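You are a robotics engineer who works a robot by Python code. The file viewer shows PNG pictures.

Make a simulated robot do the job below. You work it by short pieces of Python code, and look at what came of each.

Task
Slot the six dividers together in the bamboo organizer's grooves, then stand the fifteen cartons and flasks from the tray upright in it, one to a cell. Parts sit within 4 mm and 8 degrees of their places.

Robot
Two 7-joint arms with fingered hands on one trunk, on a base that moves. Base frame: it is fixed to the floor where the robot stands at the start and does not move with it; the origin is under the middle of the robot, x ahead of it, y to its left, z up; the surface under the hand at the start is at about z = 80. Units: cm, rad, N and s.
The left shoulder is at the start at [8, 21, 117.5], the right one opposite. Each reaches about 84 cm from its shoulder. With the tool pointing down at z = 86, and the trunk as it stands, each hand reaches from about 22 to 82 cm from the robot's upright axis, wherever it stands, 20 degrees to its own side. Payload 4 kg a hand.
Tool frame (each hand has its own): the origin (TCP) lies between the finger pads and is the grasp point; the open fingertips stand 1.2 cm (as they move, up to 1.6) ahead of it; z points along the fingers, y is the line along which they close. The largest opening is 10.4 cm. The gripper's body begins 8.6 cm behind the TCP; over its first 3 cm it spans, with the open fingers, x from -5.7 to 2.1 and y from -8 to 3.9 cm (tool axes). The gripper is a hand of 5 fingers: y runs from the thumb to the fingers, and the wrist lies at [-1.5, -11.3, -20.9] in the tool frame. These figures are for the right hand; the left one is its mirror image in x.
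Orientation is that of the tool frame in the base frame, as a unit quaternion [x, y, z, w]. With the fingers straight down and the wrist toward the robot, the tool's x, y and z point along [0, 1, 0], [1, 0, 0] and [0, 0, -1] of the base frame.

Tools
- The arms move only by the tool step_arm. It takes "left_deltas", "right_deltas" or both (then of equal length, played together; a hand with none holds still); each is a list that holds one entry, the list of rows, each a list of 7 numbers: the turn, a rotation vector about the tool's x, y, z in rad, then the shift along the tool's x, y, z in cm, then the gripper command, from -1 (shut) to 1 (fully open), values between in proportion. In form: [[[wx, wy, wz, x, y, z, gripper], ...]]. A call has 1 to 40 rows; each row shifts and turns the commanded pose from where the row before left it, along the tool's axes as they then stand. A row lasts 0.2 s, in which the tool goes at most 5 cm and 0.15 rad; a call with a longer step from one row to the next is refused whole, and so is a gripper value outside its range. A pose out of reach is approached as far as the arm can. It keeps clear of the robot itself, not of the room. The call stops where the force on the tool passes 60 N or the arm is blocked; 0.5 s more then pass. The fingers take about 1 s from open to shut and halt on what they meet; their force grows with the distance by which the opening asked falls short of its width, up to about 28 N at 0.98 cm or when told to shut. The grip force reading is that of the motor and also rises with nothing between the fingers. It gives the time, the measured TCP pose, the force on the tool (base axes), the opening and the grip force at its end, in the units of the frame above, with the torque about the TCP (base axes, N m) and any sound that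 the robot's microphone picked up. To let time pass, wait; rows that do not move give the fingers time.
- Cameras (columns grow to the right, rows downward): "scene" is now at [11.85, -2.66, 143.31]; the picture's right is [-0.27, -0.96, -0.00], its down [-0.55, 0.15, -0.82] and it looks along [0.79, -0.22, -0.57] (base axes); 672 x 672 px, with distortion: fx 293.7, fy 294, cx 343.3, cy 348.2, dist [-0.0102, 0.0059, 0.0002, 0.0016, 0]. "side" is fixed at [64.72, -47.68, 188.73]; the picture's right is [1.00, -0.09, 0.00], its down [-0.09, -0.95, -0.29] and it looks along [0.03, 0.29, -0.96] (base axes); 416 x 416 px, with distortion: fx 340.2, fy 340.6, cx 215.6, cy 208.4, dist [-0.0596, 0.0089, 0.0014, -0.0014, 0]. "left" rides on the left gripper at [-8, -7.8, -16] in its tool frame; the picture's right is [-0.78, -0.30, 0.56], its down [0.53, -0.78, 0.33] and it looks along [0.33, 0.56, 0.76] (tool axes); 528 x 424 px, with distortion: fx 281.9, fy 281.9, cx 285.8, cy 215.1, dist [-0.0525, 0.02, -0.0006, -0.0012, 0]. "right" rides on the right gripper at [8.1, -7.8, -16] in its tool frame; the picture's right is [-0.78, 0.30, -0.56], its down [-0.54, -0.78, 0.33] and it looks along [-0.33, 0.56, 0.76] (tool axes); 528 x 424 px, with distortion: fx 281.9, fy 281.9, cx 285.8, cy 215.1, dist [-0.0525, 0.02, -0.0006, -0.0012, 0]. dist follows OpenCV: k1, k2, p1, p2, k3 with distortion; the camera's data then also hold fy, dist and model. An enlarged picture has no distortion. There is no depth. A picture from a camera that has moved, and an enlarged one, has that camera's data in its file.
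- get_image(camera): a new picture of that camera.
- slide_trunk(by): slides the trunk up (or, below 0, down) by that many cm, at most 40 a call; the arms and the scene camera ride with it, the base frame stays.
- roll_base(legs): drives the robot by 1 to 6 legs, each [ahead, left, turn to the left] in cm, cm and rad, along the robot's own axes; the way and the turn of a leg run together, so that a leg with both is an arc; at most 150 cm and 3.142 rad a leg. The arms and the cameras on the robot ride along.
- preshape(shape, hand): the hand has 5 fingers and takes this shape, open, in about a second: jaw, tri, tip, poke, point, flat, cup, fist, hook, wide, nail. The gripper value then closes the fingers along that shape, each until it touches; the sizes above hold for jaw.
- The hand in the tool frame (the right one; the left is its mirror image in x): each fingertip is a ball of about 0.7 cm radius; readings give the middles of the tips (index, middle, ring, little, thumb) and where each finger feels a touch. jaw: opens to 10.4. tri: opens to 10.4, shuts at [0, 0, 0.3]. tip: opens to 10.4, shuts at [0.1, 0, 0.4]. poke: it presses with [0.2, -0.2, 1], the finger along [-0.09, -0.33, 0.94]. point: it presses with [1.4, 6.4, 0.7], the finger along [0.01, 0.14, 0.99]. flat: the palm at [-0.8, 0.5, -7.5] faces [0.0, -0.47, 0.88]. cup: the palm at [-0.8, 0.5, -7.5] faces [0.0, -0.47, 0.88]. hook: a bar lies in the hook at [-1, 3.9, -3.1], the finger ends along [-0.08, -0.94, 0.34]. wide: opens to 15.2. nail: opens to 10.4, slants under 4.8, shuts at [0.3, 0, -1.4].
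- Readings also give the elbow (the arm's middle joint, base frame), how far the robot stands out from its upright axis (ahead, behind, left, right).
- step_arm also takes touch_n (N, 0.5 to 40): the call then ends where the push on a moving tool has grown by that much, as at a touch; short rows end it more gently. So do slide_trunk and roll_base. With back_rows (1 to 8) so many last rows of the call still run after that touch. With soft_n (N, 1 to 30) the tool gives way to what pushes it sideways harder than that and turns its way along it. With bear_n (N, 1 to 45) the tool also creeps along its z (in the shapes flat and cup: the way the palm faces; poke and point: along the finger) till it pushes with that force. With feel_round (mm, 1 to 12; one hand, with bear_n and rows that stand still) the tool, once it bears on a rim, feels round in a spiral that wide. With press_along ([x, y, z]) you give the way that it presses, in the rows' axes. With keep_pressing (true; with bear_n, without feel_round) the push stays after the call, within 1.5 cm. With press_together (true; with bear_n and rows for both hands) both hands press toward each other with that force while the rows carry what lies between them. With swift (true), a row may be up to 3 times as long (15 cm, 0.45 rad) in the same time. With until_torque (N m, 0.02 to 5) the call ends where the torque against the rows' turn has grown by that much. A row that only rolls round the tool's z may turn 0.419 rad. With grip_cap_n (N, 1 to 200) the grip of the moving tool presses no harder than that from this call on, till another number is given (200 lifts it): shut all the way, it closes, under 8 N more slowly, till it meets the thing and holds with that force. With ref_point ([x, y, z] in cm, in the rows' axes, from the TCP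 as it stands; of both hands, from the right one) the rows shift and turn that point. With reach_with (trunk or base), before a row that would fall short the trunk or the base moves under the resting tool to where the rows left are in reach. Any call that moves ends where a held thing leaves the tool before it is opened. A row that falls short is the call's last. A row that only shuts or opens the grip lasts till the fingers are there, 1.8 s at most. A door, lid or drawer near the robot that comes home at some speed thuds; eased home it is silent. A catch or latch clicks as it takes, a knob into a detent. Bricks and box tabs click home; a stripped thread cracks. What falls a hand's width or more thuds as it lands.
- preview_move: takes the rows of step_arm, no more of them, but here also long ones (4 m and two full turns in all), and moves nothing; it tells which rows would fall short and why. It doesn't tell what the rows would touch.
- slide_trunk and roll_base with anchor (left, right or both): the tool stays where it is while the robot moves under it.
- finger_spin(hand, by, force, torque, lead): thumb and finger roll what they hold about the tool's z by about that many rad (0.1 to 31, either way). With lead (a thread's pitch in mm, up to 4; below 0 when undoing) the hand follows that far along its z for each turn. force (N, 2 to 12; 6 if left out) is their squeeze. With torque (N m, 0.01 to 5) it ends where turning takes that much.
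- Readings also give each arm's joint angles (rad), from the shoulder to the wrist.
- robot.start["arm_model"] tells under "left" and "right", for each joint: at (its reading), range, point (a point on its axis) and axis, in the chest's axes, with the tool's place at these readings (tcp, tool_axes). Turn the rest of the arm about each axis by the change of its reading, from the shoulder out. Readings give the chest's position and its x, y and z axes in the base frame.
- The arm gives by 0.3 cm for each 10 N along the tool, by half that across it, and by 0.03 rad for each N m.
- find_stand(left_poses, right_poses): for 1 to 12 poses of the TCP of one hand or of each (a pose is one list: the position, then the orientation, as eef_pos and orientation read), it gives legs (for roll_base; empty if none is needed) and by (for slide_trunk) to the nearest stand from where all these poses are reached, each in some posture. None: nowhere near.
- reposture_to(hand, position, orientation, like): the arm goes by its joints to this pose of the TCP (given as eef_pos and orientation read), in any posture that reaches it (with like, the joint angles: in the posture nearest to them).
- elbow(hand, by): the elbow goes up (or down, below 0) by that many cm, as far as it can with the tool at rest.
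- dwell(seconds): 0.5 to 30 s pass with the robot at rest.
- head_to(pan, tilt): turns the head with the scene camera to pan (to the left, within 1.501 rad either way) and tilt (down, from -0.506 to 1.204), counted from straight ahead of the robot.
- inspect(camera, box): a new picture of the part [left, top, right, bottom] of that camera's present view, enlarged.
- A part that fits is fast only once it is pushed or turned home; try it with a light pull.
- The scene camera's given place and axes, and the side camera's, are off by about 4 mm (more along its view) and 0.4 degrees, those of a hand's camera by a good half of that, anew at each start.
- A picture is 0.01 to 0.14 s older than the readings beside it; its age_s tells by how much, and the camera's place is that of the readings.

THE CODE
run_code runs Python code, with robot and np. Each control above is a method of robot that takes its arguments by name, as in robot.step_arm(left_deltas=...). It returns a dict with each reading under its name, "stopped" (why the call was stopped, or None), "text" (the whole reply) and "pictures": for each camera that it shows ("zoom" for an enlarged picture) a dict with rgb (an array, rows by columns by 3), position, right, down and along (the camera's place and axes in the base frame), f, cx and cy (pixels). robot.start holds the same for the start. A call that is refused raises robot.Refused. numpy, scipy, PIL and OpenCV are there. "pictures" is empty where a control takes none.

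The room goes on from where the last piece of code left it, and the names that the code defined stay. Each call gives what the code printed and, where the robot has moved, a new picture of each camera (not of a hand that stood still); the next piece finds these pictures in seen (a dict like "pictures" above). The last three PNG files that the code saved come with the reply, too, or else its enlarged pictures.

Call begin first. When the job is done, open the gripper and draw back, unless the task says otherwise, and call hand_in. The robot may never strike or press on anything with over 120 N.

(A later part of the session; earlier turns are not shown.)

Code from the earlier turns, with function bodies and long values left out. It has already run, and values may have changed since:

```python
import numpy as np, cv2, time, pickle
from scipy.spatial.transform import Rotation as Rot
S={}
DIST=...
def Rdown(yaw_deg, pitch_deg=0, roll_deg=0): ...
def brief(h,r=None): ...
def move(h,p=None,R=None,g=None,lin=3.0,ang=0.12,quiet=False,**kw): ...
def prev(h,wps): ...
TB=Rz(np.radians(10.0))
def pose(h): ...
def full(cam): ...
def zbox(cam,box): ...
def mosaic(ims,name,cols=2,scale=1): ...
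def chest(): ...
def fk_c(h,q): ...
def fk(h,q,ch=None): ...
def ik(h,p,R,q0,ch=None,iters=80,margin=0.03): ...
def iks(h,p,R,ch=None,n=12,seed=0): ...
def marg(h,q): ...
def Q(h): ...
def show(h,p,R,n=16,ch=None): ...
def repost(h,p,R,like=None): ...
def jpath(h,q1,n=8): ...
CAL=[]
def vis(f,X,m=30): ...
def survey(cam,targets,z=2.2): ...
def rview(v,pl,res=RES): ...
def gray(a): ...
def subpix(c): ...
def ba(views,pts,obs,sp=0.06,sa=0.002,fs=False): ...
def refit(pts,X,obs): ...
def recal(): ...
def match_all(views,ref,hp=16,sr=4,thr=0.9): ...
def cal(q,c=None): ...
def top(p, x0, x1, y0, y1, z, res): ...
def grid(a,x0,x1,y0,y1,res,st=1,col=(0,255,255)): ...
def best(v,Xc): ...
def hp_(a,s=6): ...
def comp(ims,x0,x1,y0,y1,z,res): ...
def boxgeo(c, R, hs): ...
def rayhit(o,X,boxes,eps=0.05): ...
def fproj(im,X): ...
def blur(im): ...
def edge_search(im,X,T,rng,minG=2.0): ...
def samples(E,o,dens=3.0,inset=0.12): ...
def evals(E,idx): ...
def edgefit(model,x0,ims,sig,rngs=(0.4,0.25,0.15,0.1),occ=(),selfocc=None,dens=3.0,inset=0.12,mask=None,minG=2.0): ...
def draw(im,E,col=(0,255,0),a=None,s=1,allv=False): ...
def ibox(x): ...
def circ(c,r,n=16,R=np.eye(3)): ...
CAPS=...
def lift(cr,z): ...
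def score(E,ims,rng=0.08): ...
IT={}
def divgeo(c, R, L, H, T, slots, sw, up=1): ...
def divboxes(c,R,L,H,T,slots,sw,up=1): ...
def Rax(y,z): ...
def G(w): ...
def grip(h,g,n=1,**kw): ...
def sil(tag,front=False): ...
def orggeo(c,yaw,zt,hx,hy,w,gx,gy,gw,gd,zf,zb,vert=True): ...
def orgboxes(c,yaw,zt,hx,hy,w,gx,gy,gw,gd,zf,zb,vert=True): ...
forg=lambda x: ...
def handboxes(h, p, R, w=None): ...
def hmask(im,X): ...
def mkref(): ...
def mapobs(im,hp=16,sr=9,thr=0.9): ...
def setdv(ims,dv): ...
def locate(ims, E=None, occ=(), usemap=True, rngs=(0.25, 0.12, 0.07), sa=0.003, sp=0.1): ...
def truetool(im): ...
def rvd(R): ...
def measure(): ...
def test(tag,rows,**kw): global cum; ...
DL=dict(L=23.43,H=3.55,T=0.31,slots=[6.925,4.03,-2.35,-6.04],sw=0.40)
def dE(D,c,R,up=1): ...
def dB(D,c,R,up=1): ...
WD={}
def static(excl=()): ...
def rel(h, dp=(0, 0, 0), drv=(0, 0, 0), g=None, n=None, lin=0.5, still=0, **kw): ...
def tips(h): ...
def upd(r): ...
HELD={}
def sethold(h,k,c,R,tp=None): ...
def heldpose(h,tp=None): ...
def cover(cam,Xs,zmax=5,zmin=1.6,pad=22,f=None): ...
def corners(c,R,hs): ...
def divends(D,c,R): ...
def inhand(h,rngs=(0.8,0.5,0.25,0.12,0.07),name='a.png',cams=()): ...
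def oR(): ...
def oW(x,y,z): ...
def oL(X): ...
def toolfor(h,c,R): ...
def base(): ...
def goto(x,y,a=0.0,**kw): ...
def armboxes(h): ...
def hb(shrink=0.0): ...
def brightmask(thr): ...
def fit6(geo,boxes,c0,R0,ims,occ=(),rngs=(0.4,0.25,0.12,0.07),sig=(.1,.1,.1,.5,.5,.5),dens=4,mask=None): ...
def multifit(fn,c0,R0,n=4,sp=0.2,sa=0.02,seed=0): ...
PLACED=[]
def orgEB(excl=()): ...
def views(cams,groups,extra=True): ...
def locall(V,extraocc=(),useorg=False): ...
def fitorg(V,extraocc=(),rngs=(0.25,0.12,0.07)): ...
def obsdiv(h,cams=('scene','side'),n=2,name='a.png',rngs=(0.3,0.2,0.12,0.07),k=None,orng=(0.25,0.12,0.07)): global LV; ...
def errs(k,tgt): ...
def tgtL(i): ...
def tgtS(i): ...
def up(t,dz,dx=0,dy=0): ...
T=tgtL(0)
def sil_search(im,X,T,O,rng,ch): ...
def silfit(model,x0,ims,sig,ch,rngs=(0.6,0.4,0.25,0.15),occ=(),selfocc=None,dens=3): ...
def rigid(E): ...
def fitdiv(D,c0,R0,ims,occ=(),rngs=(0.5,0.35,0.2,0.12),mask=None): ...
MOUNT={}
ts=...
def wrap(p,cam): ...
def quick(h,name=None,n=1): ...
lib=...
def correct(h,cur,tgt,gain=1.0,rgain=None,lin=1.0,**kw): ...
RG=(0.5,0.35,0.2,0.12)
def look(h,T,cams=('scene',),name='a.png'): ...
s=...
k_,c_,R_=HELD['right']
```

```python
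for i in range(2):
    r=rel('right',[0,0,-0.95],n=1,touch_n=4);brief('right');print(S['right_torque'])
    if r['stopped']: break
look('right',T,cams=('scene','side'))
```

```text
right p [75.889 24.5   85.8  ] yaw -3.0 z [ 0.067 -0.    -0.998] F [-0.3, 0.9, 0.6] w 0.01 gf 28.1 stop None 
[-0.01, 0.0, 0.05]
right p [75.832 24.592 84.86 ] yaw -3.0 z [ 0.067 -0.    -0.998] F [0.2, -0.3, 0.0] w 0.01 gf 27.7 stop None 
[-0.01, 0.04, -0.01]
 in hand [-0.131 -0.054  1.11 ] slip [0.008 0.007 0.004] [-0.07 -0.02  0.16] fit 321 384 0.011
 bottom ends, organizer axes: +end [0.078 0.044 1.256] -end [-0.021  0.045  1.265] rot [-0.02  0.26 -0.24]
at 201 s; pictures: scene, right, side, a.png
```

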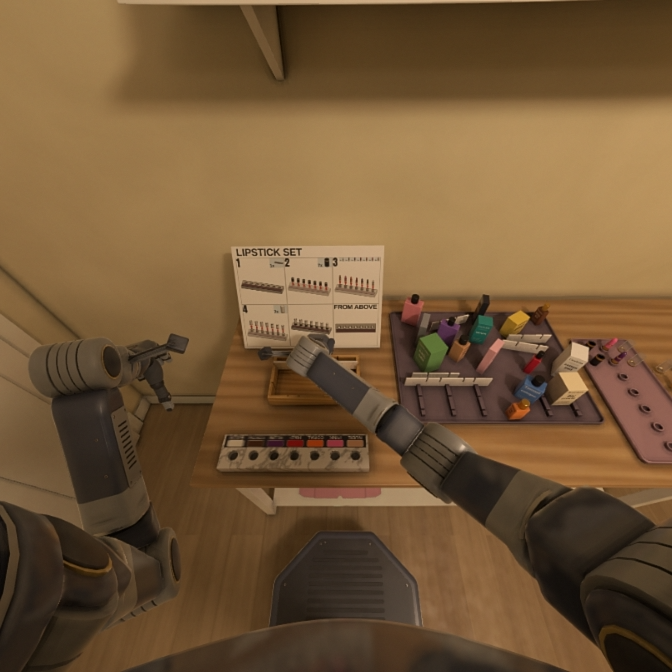

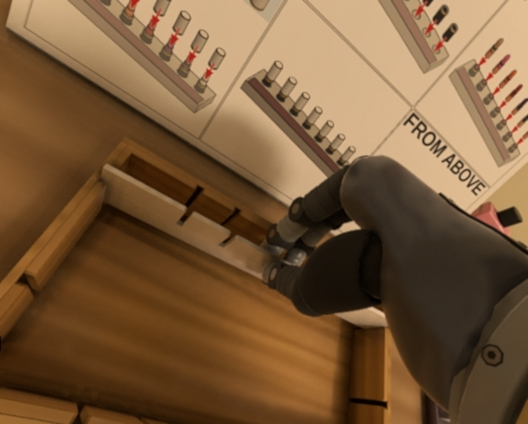

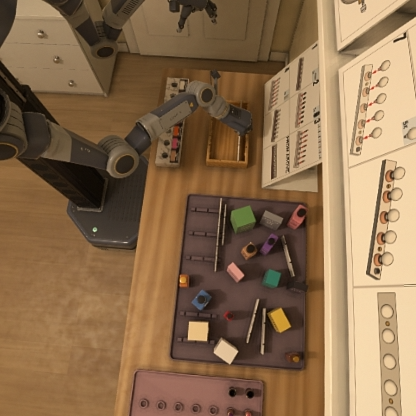

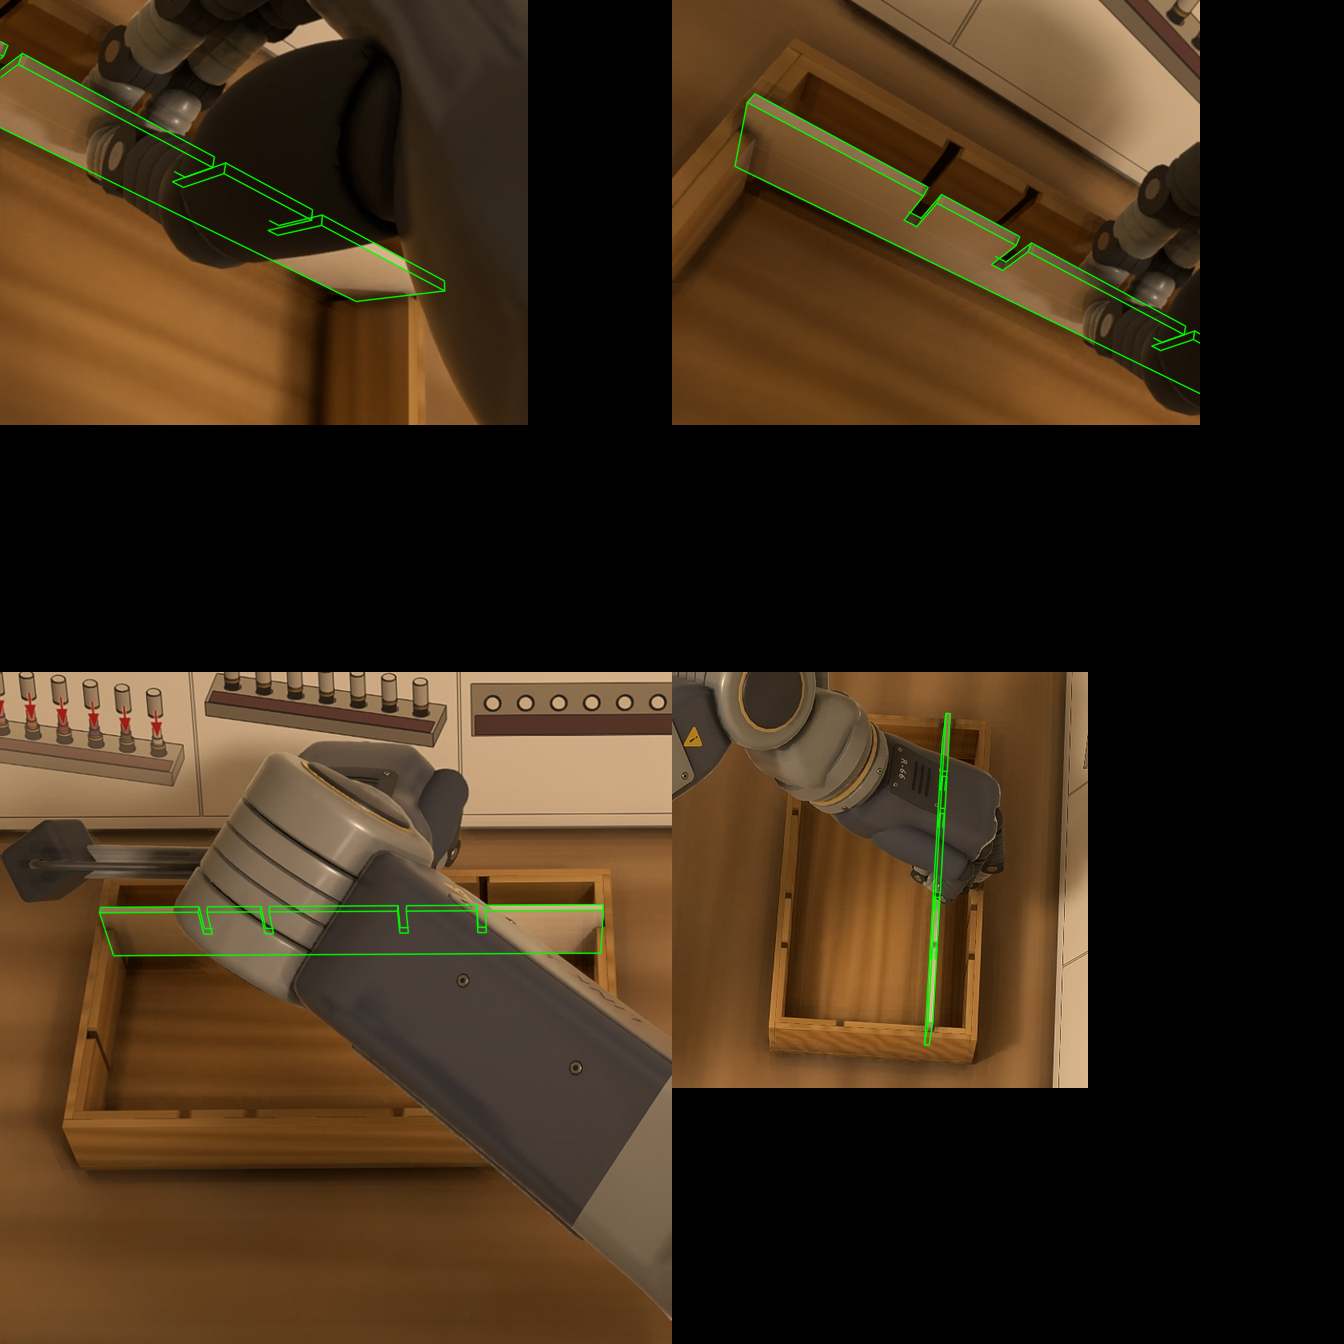

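```python
r=rel('right',[0,0,-0.3],n=1,touch_n=3);brief('right')
r=grip('right',G(0.8),3);tips('right');brief('right')
r=rel('right',[0,0,4],lin=1);brief('right')
del HELD['right']
WD['L1']=(DL,*T)
obsdiv('right',k='L1',n=1,rngs=RG);errs('L1',T)
```

```text
right p [75.806 24.567 84.67 ] yaw -2.8 z [ 0.069  0.    -0.998] F [0.0, -0.2, -0.4] w 0.01 gf 28.0 stop None 
right w 0.72 gf 0.0 [[0.83, 1.13, 0.43], [-0.9, 1.0, 0.38], [-2.52, -0.69, -5.57], [-3.61, -0.79, -6.33], [-0.07, -1.12, 0.23]] []
right p [75.806 24.567 84.7  ] yaw -2.8 z [ 0.069  0.    -0.998] F [0.2, -0.8, -1.4] w 0.72 gf 0.0 stop None 
right p [75.742 24.525 88.6  ] yaw -2.8 z [ 0.069  0.    -0.998] F [-0.5, 0.1, 0.4] w 0.72 gf 0.1 stop None 
 bottom ends, organizer axes: +end [ 0.081 -0.049  0.053] -end [ 0.006 -0.049 -0.007] rot [ 0.15  0.06 -0.18]
at 204 s; pictures: scene, right, side, a.png
```

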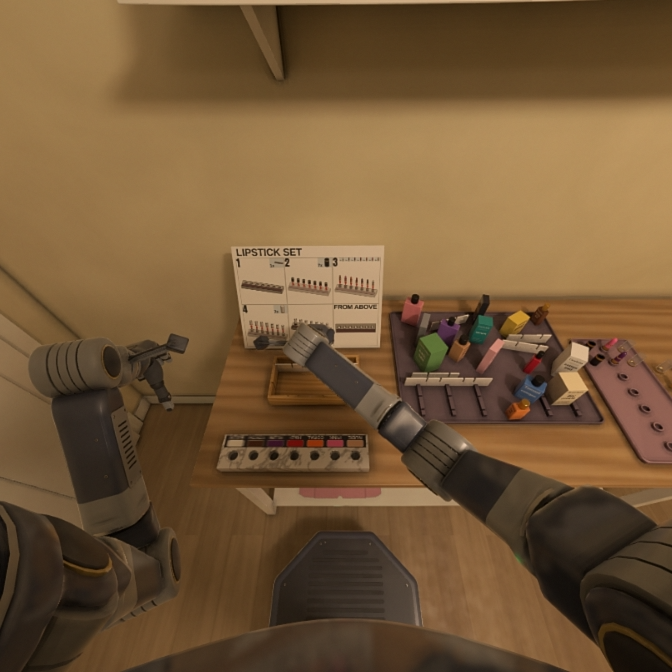

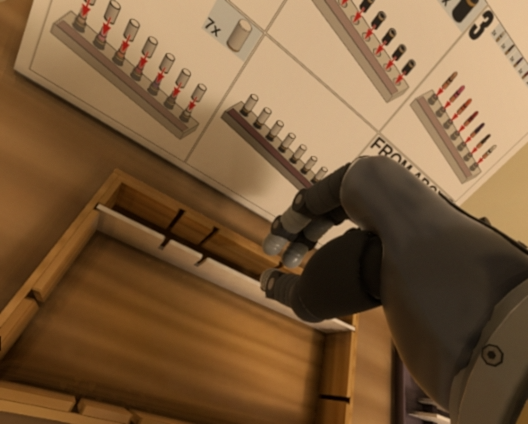

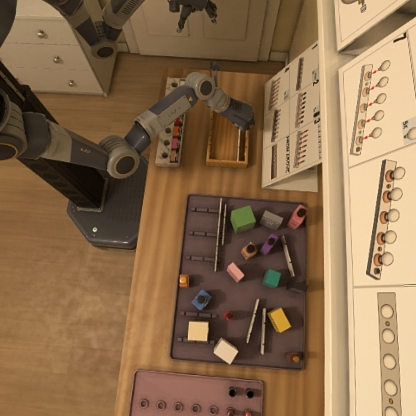

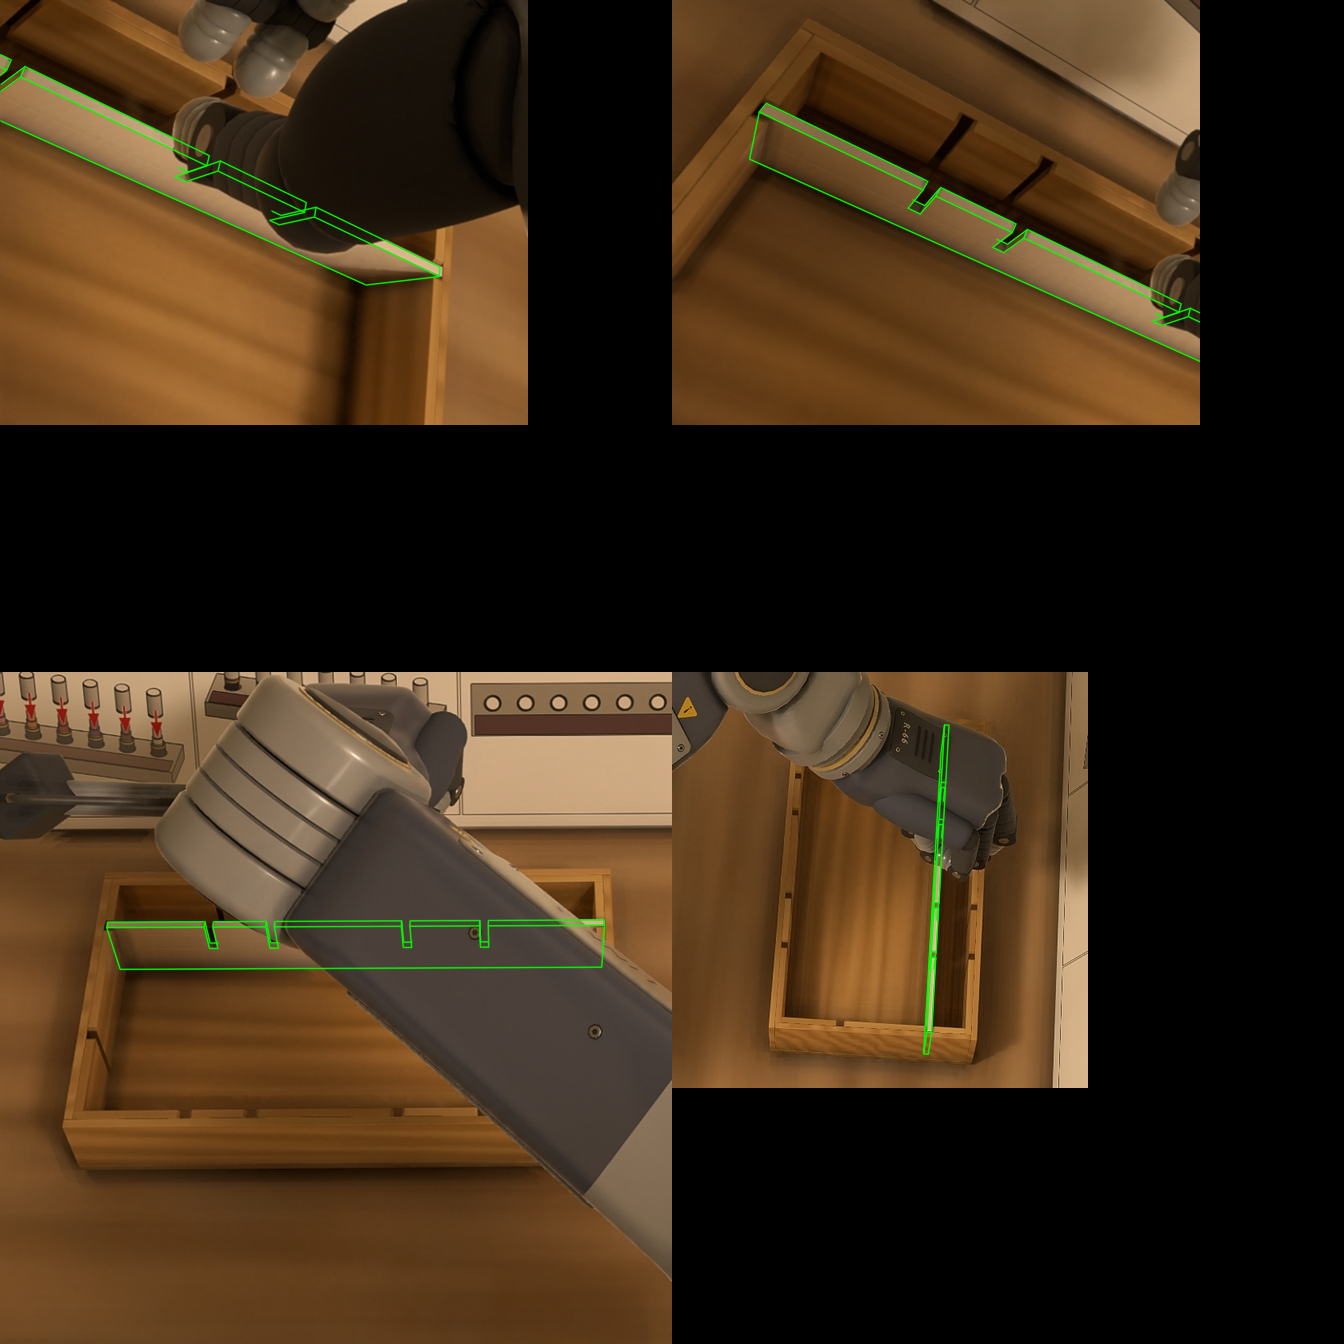

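```python
PLACED.append('L1')
r=move('right',[66,18,101],Rdown(10),g=G(1.5),quiet=True)
goto(20,0)
upd(robot.slide_trunk(by=-6));brief('right');print(Q('right'))
wps=[([66,-12,100],Rdown(60)),([68,-16,99],Rdown(120)),([70,-17.7,98],Rdown(179.9)),([71.2,-17.7,83.6],Rdown(179.9))]
print(prev('right',wps)['text'])
show('right',[71.2,-17.7,83.6],Rdown(179.9),n=12)
show('right',[70,-17.7,98],Rdown(179.9),n=12)
```

```text
base [20.189 -0.014 -0.   ] None
right p [68.674  2.127 94.94 ] yaw 9.8 z [ 0.003 -0.002 -1.   ] F [-0.5, 0.2, -0.6] w 1.43 gf 0.0 stop None 
[-0.222  0.543 -0.476  1.705 -0.077 -1.627  0.511]
every row is in reach
right fingertips at the last pose, as now bent (base frame): [[65.2, -30.5, 83.1], [65.7, -28.7, 83.1], [68.0, -27.5, 89.0], [68.3, -26.5, 89.7], [68.4, -30.1, 83.2]]
right [ 0.069  1.345 -2.244  0.368 -0.849  1.757  0.227] m 0.25 elb [ 57. -24. 118.] wr [ 83. -16. 105.]
right [ 0.08   1.331 -2.149  0.368  2.197 -1.771 -2.903] m 0.10 elb [ 57. -25. 118.] wr [ 83. -16. 105.]
right [-0.195  1.382  2.527  0.368  0.671  1.734 -0.037] m 0.04 elb [ 57. -14. 120.] wr [ 83. -16. 105.]
right [-0.195  1.384  2.535  0.372  0.663  1.731 -0.037] m 0.03 elb [ 57. -14. 120.] wr [ 83. -16. 105.]
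right [-0.193  1.383  2.536  0.368  0.663  1.732 -0.036] m 0.03 elb [ 57. -14. 120.] wr [ 83. -16. 105.]
right [ 0.191  1.756 -2.348  0.779 -0.615  1.815  0.36 ] m 0.19 elb [ 56. -28. 131.] wr [ 81. -16. 119.]
right [-0.369  1.747  2.312  0.78   0.752  1.853 -0.211] m 0.15 elb [ 55.  -9. 130.] wr [ 81. -16. 119.]
right [ 0.281  1.618 -1.932  0.779  2.157 -1.933 -2.661] m 0.07 elb [ 56. -31. 126.] wr [ 81. -16. 119.]
right [-0.343  1.772  2.404  0.778 -2.469 -1.831  2.96 ] m 0.04 elb [ 55. -10. 131.] wr [ 81. -16. 119.]
right [-0.447  1.622  1.944  0.779 -2.062 -1.97   2.837] m 0.04 elb [ 54.  -6. 126.] wr [ 81. -16. 119.]
right [-0.303  1.803  2.535  0.778  0.56   1.802 -0.14 ] m 0.03 elb [ 55. -11. 132.] wr [ 81. -16. 119.]
right [-0.45   1.615  1.924  0.779 -2.044 -1.977  2.833] m 0.03 elb [ 54.  -6. 126.] wr [ 81. -16. 119.]
right [-0.303  1.803  2.536  0.779  0.56   1.801 -0.14 ] m 0.03 elb [ 55. -11. 132.] wr [ 81. -16. 119.]
at 209 s; pictures: scene, right, left, side
```

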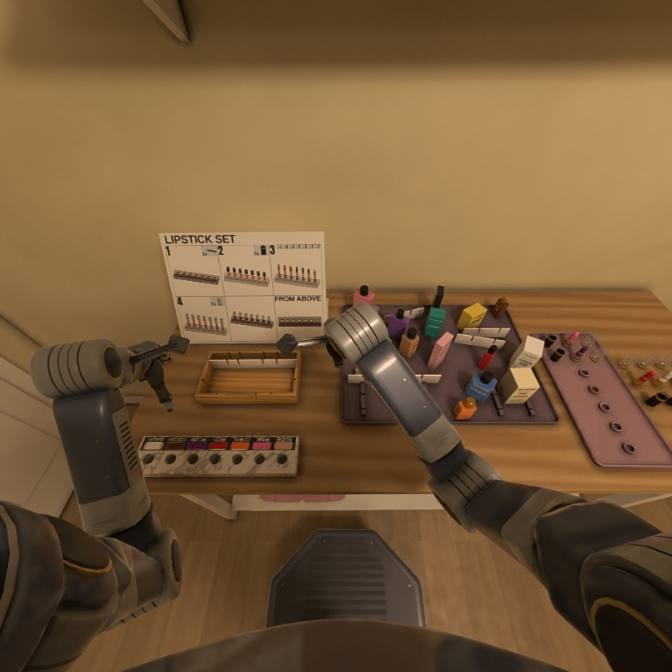

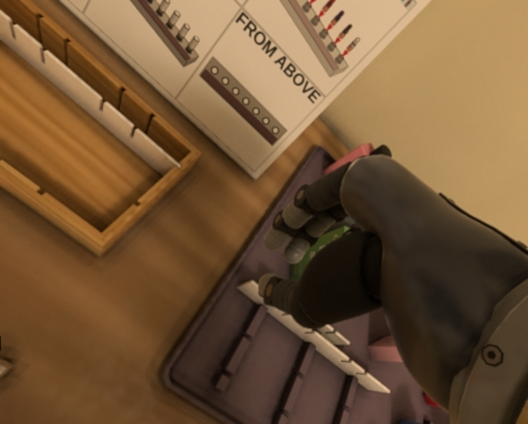

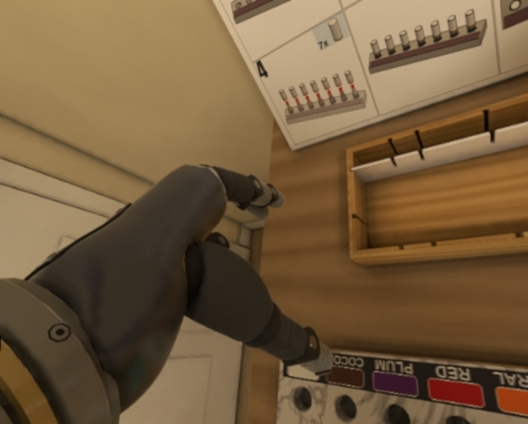

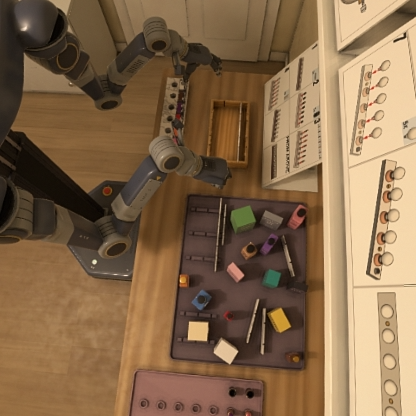

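```python
r=move('right',[67,0,100],quiet=True)
for p,R in wps[:3]:
    r=move('right',p,R);print(Q('right'),TB@np.array(S['right_elbow']))
    if r['stopped']: break
print(prev('right',[([71.2,-17.7,90],Rdown(179.9)),([71.2,-17.7,83.6],Rdown(179.9))])['text'])
```

```text
right p [ 66.075 -12.1    99.82 ] yaw 59.9 z [-0.004  0.001 -1.   ] F [-0.2, -0.1, -0.5] w 1.43 gf 0.0 stop None 
   err [ 0.075 -0.1   -0.18 ] ang 0.26
[ 0.246  0.593 -0.25   1.812  0.74  -1.906 -0.628] [ 42.452 -25.435  97.8  ]
right p [ 68.103 -15.997  99.19 ] yaw 119.9 z [-0.     0.006 -1.   ] F [0.9, 0.9, -0.1] w 1.43 gf 0.1 stop None 
   err [0.103 0.003 0.19 ] ang 0.37
[ 0.527  1.072 -0.855  1.197  1.494 -1.979 -1.494] [ 49.131 -35.213 107.96 ]
right p [ 69.892 -17.449  97.93 ] yaw -180.0 z [ 0.    -0.003 -1.   ] F [0.1, -0.6, -0.6] w 1.43 gf 0.0 stop None 
   err [-0.108  0.251 -0.07 ] ang 0.20
[ 0.305  1.545 -1.714  0.808  1.969 -2.011 -2.592] [ 55.677 -31.967 122.68 ]
every row is in reach
right fingertips at the last pose, as now bent (base frame): [[65.4, -30.6, 83.3], [65.8, -28.9, 83.3], [68.2, -27.6, 89.2], [68.5, -26.6, 89.9], [68.5, -30.3, 83.4]]
at 217 s; pictures: scene, right, side
```

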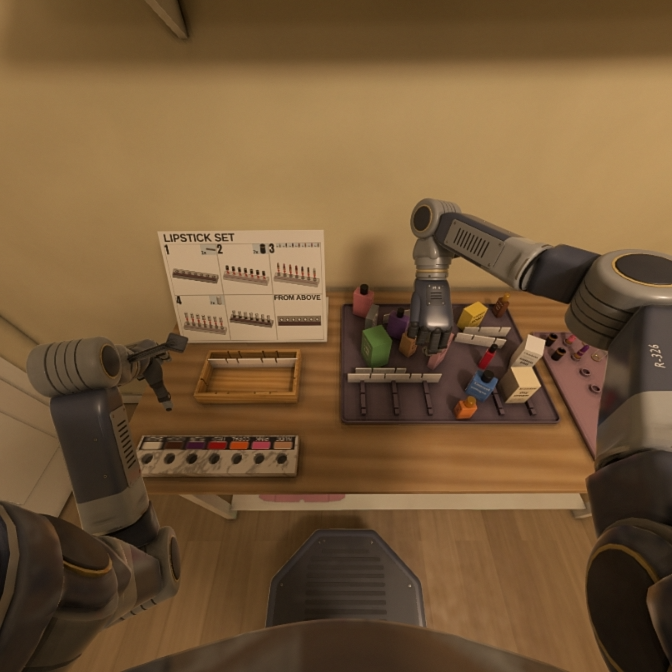

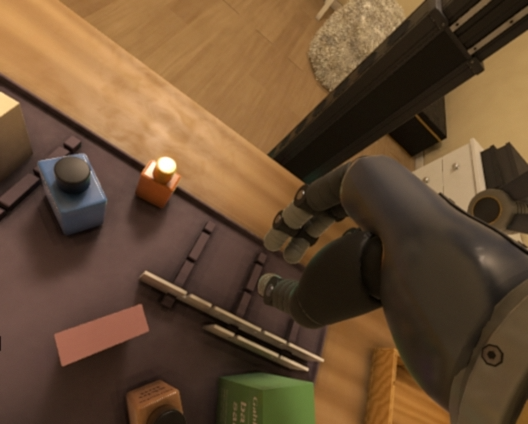

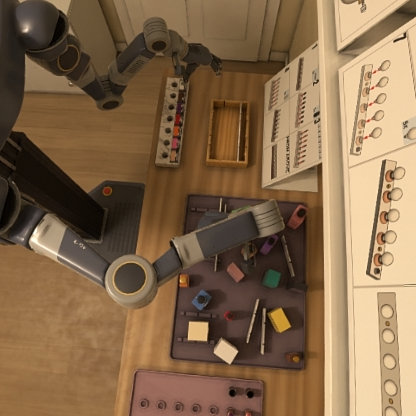

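```python
lib=r'''
def static(excl=()):
    E=[];B=[]
    for k,(D,c,R) in WD.items():
        if k not in excl and k not in PLACED: E+=dE(D,c,R);B+=dB(D,c,R)
    for k,x in IT.items():
        if k not in excl and k not in PLACED:
            B.append(ibox(x))
            if k not in CAPS: E+=boxgeo(*ibox(x))
    return E,B
def handviews(h):
    if h=='right': return [zbox(h,[80,90,364,318]),zbox(h,[0,0,300,241]),zbox(h,[0,183,300,424]),zbox(h,[228,0,528,241])]
    return [zbox(h,[164,90,448,318]),zbox(h,[228,0,528,241]),zbox(h,[228,183,528,424]),zbox(h,[0,0,300,241])]
def traylocate(h,name='a.png',excl=()):
    ims=handviews(h);E,B=static(excl)
    dv,inf=locate(ims,E,B+hb(),usemap=False);p,R=truetool(ims[0])
    print(' true tool',p,'yaw %.2f'%np.degrees(np.arctan2(R[1,1],R[0,1])),'z',R[:,2],'dv',dv[3:],inf)
    if name: mosaic([draw(i,E) for i in ims],name)
    global LH;LH=ims
    return p,R
'''
open('lib21.py','w').write(lib); exec(lib)
r=move('right',[71.22,-17.7,92],Rdown(179.9),lin=2,quiet=True)
r=move('right',[71.22,-17.7,86.3],Rdown(179.9),lin=1,touch_n=3)
tp=traylocate('right');tips('right')
```

```text
right p [ 71.165 -17.935  86.26 ] yaw 179.5 z [-0.     0.003 -1.   ] F [0.4, 0.0, -0.3] w 1.43 gf 0.0 stop None 
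   err [-0.055 -0.235 -0.04 ] ang 0.40
 true tool [ 71.176 -17.793  86.167] yaw 179.51 z [-0.002  0.003 -1.   ] dv [ 0.152  0.04  -0.033] {'nmap': 0, 'nedge': 290, 'med': 0.0134, 'sd': array([0.017, 0.008, 0.037])}
right w 1.43 gf 0.0 [[0.93, 1.5, 0.38], [-0.96, 1.35, 0.39], [-2.45, -0.68, -5.54], [-3.57, -0.8, -6.22], [0.08, -1.5, 0.26]] []
at 222 s; pictures: scene, right, side, a.png
```

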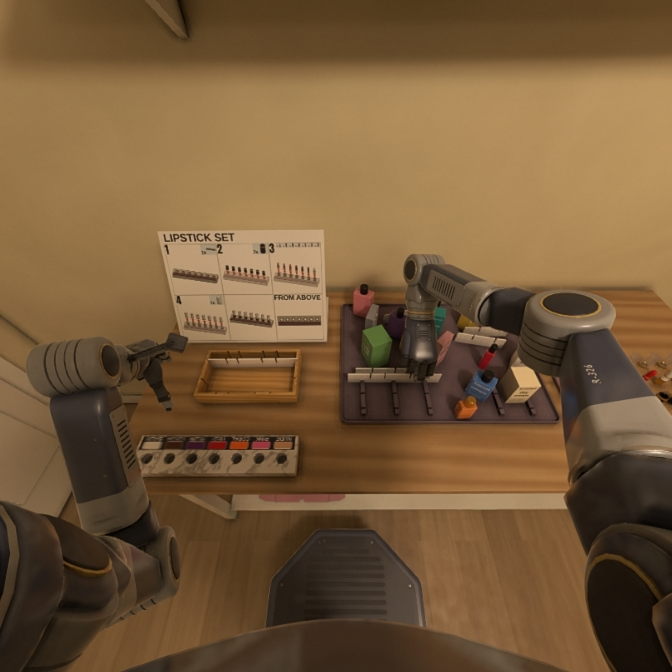

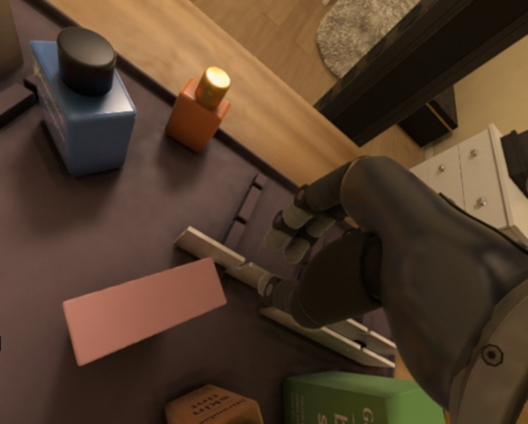

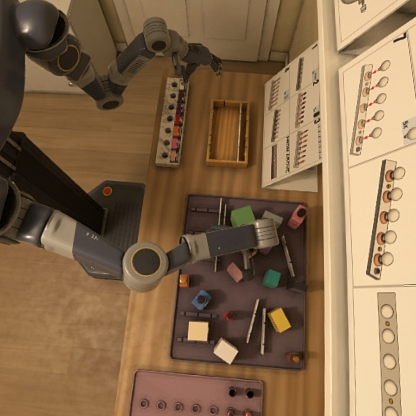

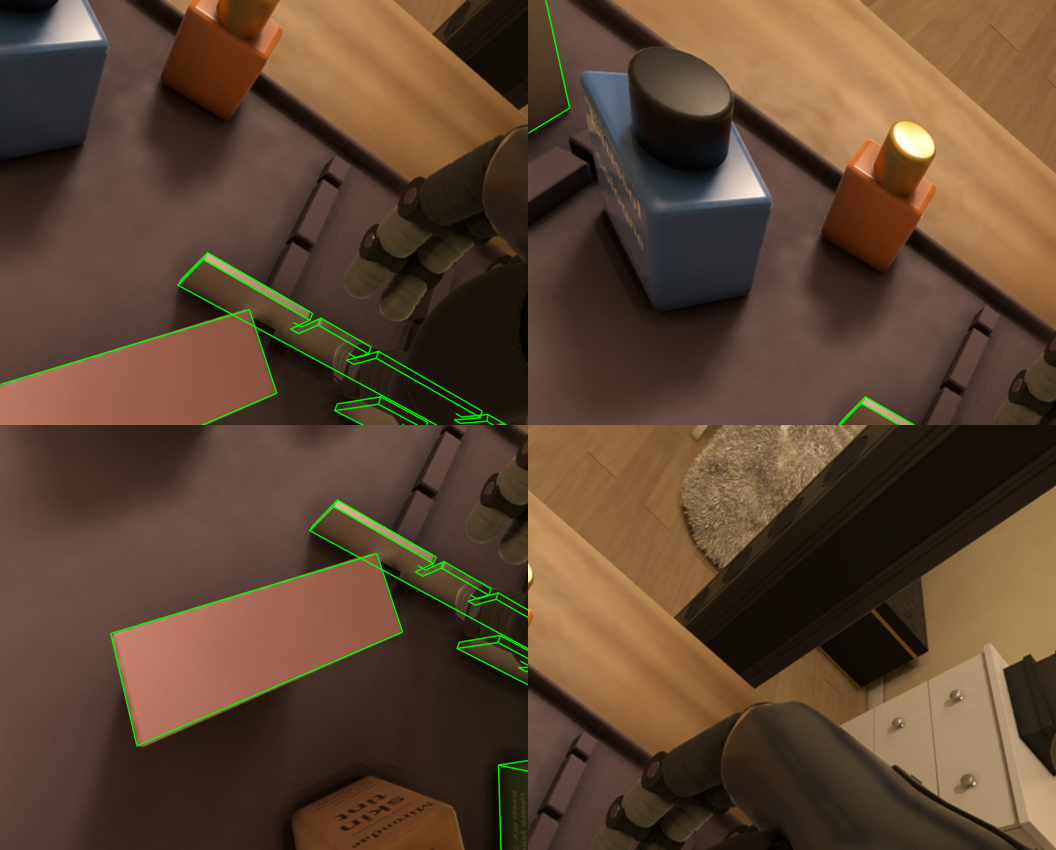

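```python
r=rel('right',[0.04,0.09,-2.6],[0,0,0.4],n=3,touch_n=3);brief('right')
if not r['stopped']:
    r=grip('right',-1,2);tips('right');brief('right')
    sethold('right','L2',*WD['L2'][1:])
    r=rel('right',[0,0,2],n=2,touch_n=6);brief('right')
    r=rel('right',[0,0,3],n=2);brief('right');tips('right')
    quick('right','a.png',n=2)
```

```text
right p [ 71.303 -17.85   83.73 ] yaw -180.0 z [-0.002  0.004 -1.   ] F [-0.4, 0.4, 0.4] w 1.43 gf 0.0 stop None 
right w 0.0 gf 28.4 [[0.67, 0.74, 0.36], [-0.82, 0.65, 0.44], [-2.35, -0.79, -6.25], [-3.61, -0.83, -6.84], [0.09, -0.46, 0.21]] [('right_touch', [[0.78, 0.31, 0.33], [-0.8, 0.38, 0.29], None, None, [-0.03, -0.04, 0.19]])]
right p [ 71.272 -17.845  83.72 ] yaw -179.8 z [-0.002  0.004 -1.   ] F [-0.2, 0.3, 0.3] w 0.0 gf 28.4 stop None 
right p [ 71.279 -17.773  85.69 ] yaw -179.8 z [-0.     0.003 -1.   ] F [-0.3, -0.7, 0.9] w 0.0 gf 27.8 stop None 
right p [ 71.119 -17.73   88.72 ] yaw -180.0 z [-0.     0.003 -1.   ] F [-0.4, 0.5, 0.1] w 0.0 gf 28.2 stop None 
right w 0.0 gf 28.2 [[0.75, 0.65, 0.4], [-0.85, 0.72, 0.36], [-2.54, -0.5, -6.53], [-3.72, -0.55, -7.12], [0.04, -0.5, 0.21]] [('right_touch', [[0.78, 0.23, 0.38], [-0.79, 0.19, 0.35], None, None, [-0.05, 0.02, 0.3]])]
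 in hand c [-5.425  0.033  1.43 ] yaw 0.50 tilt -2.28 lean 5.73 107 121 gf 28.2
at 227 s; pictures: scene, right, side, a.png
```

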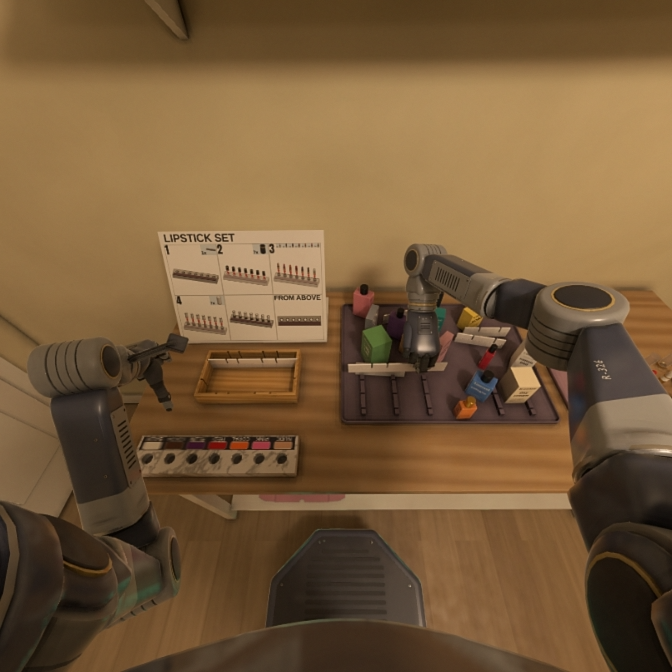

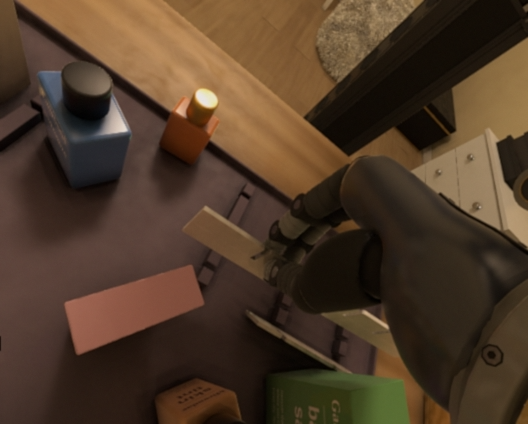

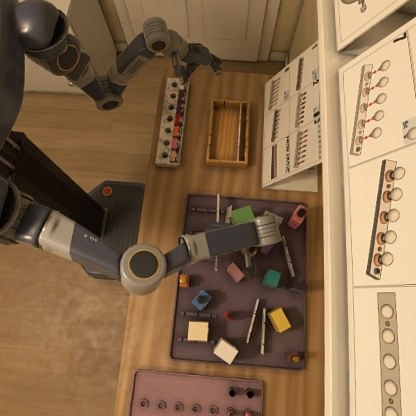

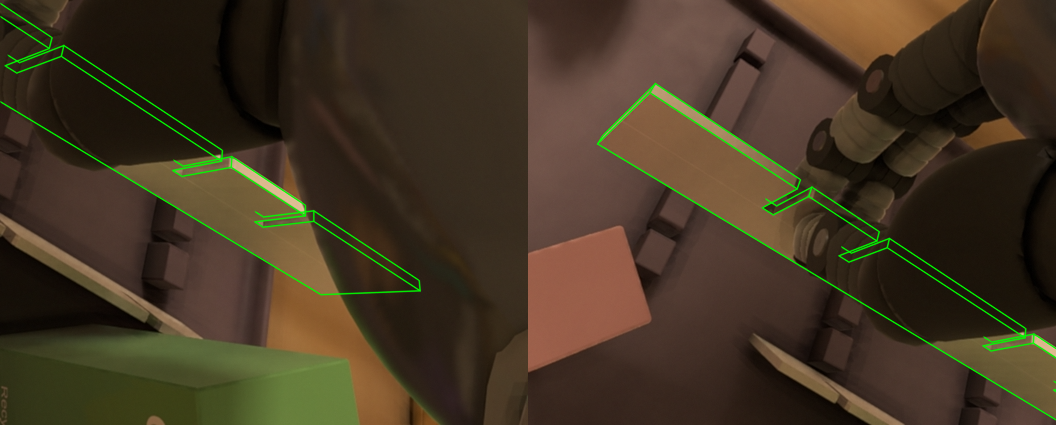

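```python
r=move('right',[70,-17.7,99],Rdown(179.9),lin=1.5,quiet=True)
for p,R in [([68,-16,100],Rdown(120)),([66,-12,100],Rdown(60)),([64,-5,100],Rdown(0))]:
    r=move('right',p,R,ang=0.08);print(Q('right'))
    if r['stopped']: break
quick('right','a.png')
```

```text
right p [ 67.954 -16.135  99.87 ] yaw 120.0 z [-0.003 -0.01  -1.   ] F [0.3, -0.9, 0.0] w 0.0 gf 28.2 stop None 
   err [-0.046 -0.135 -0.13 ] ang 0.57
[ 0.682  1.557 -1.648  1.201  2.225 -1.517 -1.62 ]
right p [ 66.074 -11.978  99.92 ] yaw 59.9 z [ 0.001  0.004 -1.   ] F [0.6, 0.3, -0.7] w 0.0 gf 28.2 stop None 
   err [ 0.074  0.022 -0.08 ] ang 0.26
[ 0.923  1.74  -1.805  1.817  1.859 -0.67  -0.288]
right p [ 63.945  -4.86  100.09 ] yaw 0.2 z [ 0.003 -0.003 -1.   ] F [0.3, 0.5, -0.6] w 0.0 gf 28.1 stop None 
   err [-0.055  0.14   0.09 ] ang 0.29
[ 0.457  1.663 -1.735  2.014  0.923 -1.407  1.665]
 in hand c [-5.421  0.106  1.56 ] yaw -0.96 tilt -3.67 lean 4.85 103 128 gf 28.1
at 239 s; pictures: scene, right, side, a.png
```

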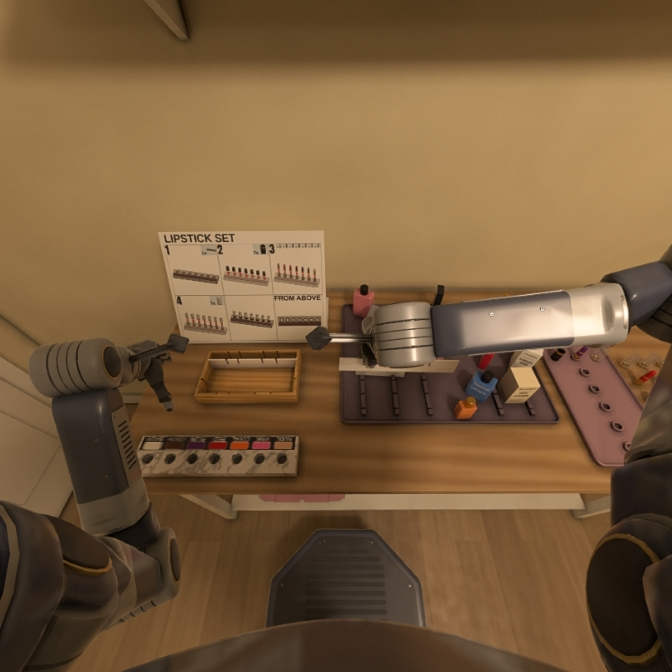

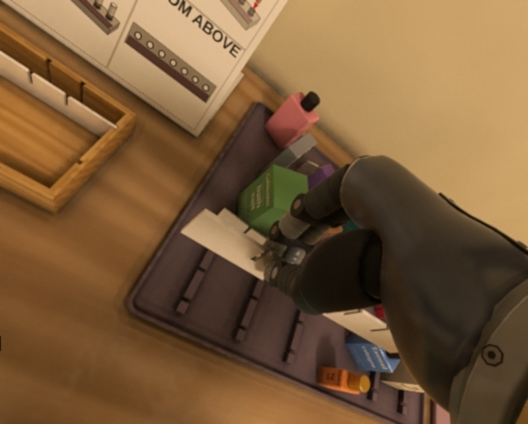

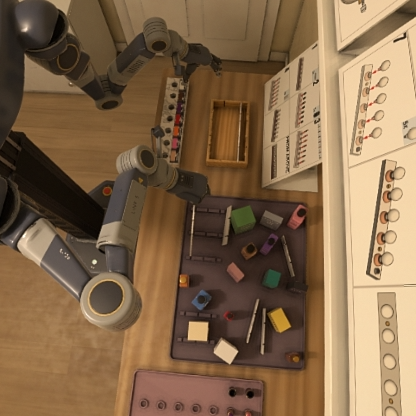

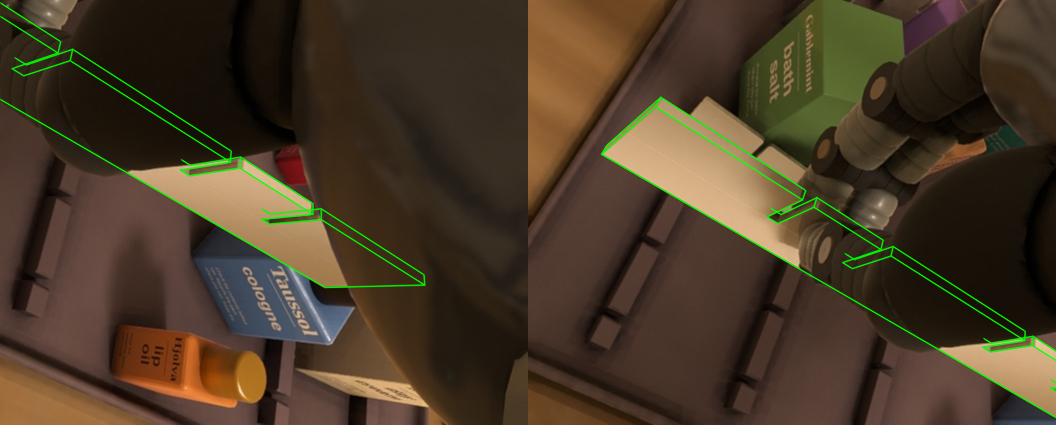

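```python
goto(18,20)
T=tgtL(1)
p,R=toolfor('right',*up(T,5.8))
r=move('right',p+[0,0,5],R,lin=2.5,quiet=True)
r=move('right',p,R,lin=2)
look('right',T,cams=('scene','side'))
for dz,gn in((4.6,1),(4.1,1),(3.9,0.8)):
    correct('right',WD['L2'][1:],up(T,dz),gn,1.0);look('right',T,cams=('scene','side'));brief('right')
```

```text
base [17.359 20.414 -0.002] None
right p [69.414 29.949 89.48 ] yaw -0.3 z [ 0.083 -0.062 -0.995] F [0.0, 0.9, -1.3] w 0.0 gf 28.4 stop None 
   err [-0.241  0.119 -0.008] ang 0.07
 in hand [-5.457 -0.747  1.574] slip [-0.036 -0.854  0.015] [-0.3  -1.81  8.99] fit 304 359 0.011
 bottom ends, organizer axes: +end [ 0.852 -0.203  5.484] -end [-2.867  0.1    5.945] rot [-1.2  -0.78 -9.13]
 in hand [-5.454  0.286  1.624] slip [0.003 1.034 0.05 ] [ -0.8    2.5  -10.56] fit 326 367 0.007
 bottom ends, organizer axes: +end [-1.112 -0.048  5.014] -end [3.264 0.376 4.243] rot [ 1.93 -0.31 10.76]
right p [69.63  29.936 88.66 ] yaw 8.9 z [ 0.079 -0.027 -0.997] F [-0.2, 0.1, -1.0] w 0.0 gf 28.1 stop None 
 in hand [-5.473  0.257  1.602] slip [-0.018 -0.03  -0.022] [ 0.23 -0.16  0.44] fit 198 283 0.013
 bottom ends, organizer axes: +end [0.089 0.106 4.12 ] -end [-0.124  0.107  4.1  ] rot [ 0.05  0.21 -0.52]
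right p [69.729 29.892 87.85 ] yaw -1.8 z [ 0.066 -0.07  -0.995] F [0.6, 0.2, -1.0] w 0.0 gf 28.2 stop None 
 in hand [-5.474  0.231  1.598] slip [-0.001 -0.025 -0.004] [-0.08 -0.04  0.18] fit 196 282 0.012
 bottom ends, organizer axes: +end [-0.012 -0.042  3.914] -end [-0.077 -0.042  3.938] rot [-0.06 -0.41 -0.16]
right p [69.56  29.812 87.61 ] yaw -1.3 z [ 0.076 -0.071 -0.995] F [0.7, -0.1, -0.8] w 0.0 gf 27.9 stop None
at 246 s; pictures: scene, right, left, side, a.png
```

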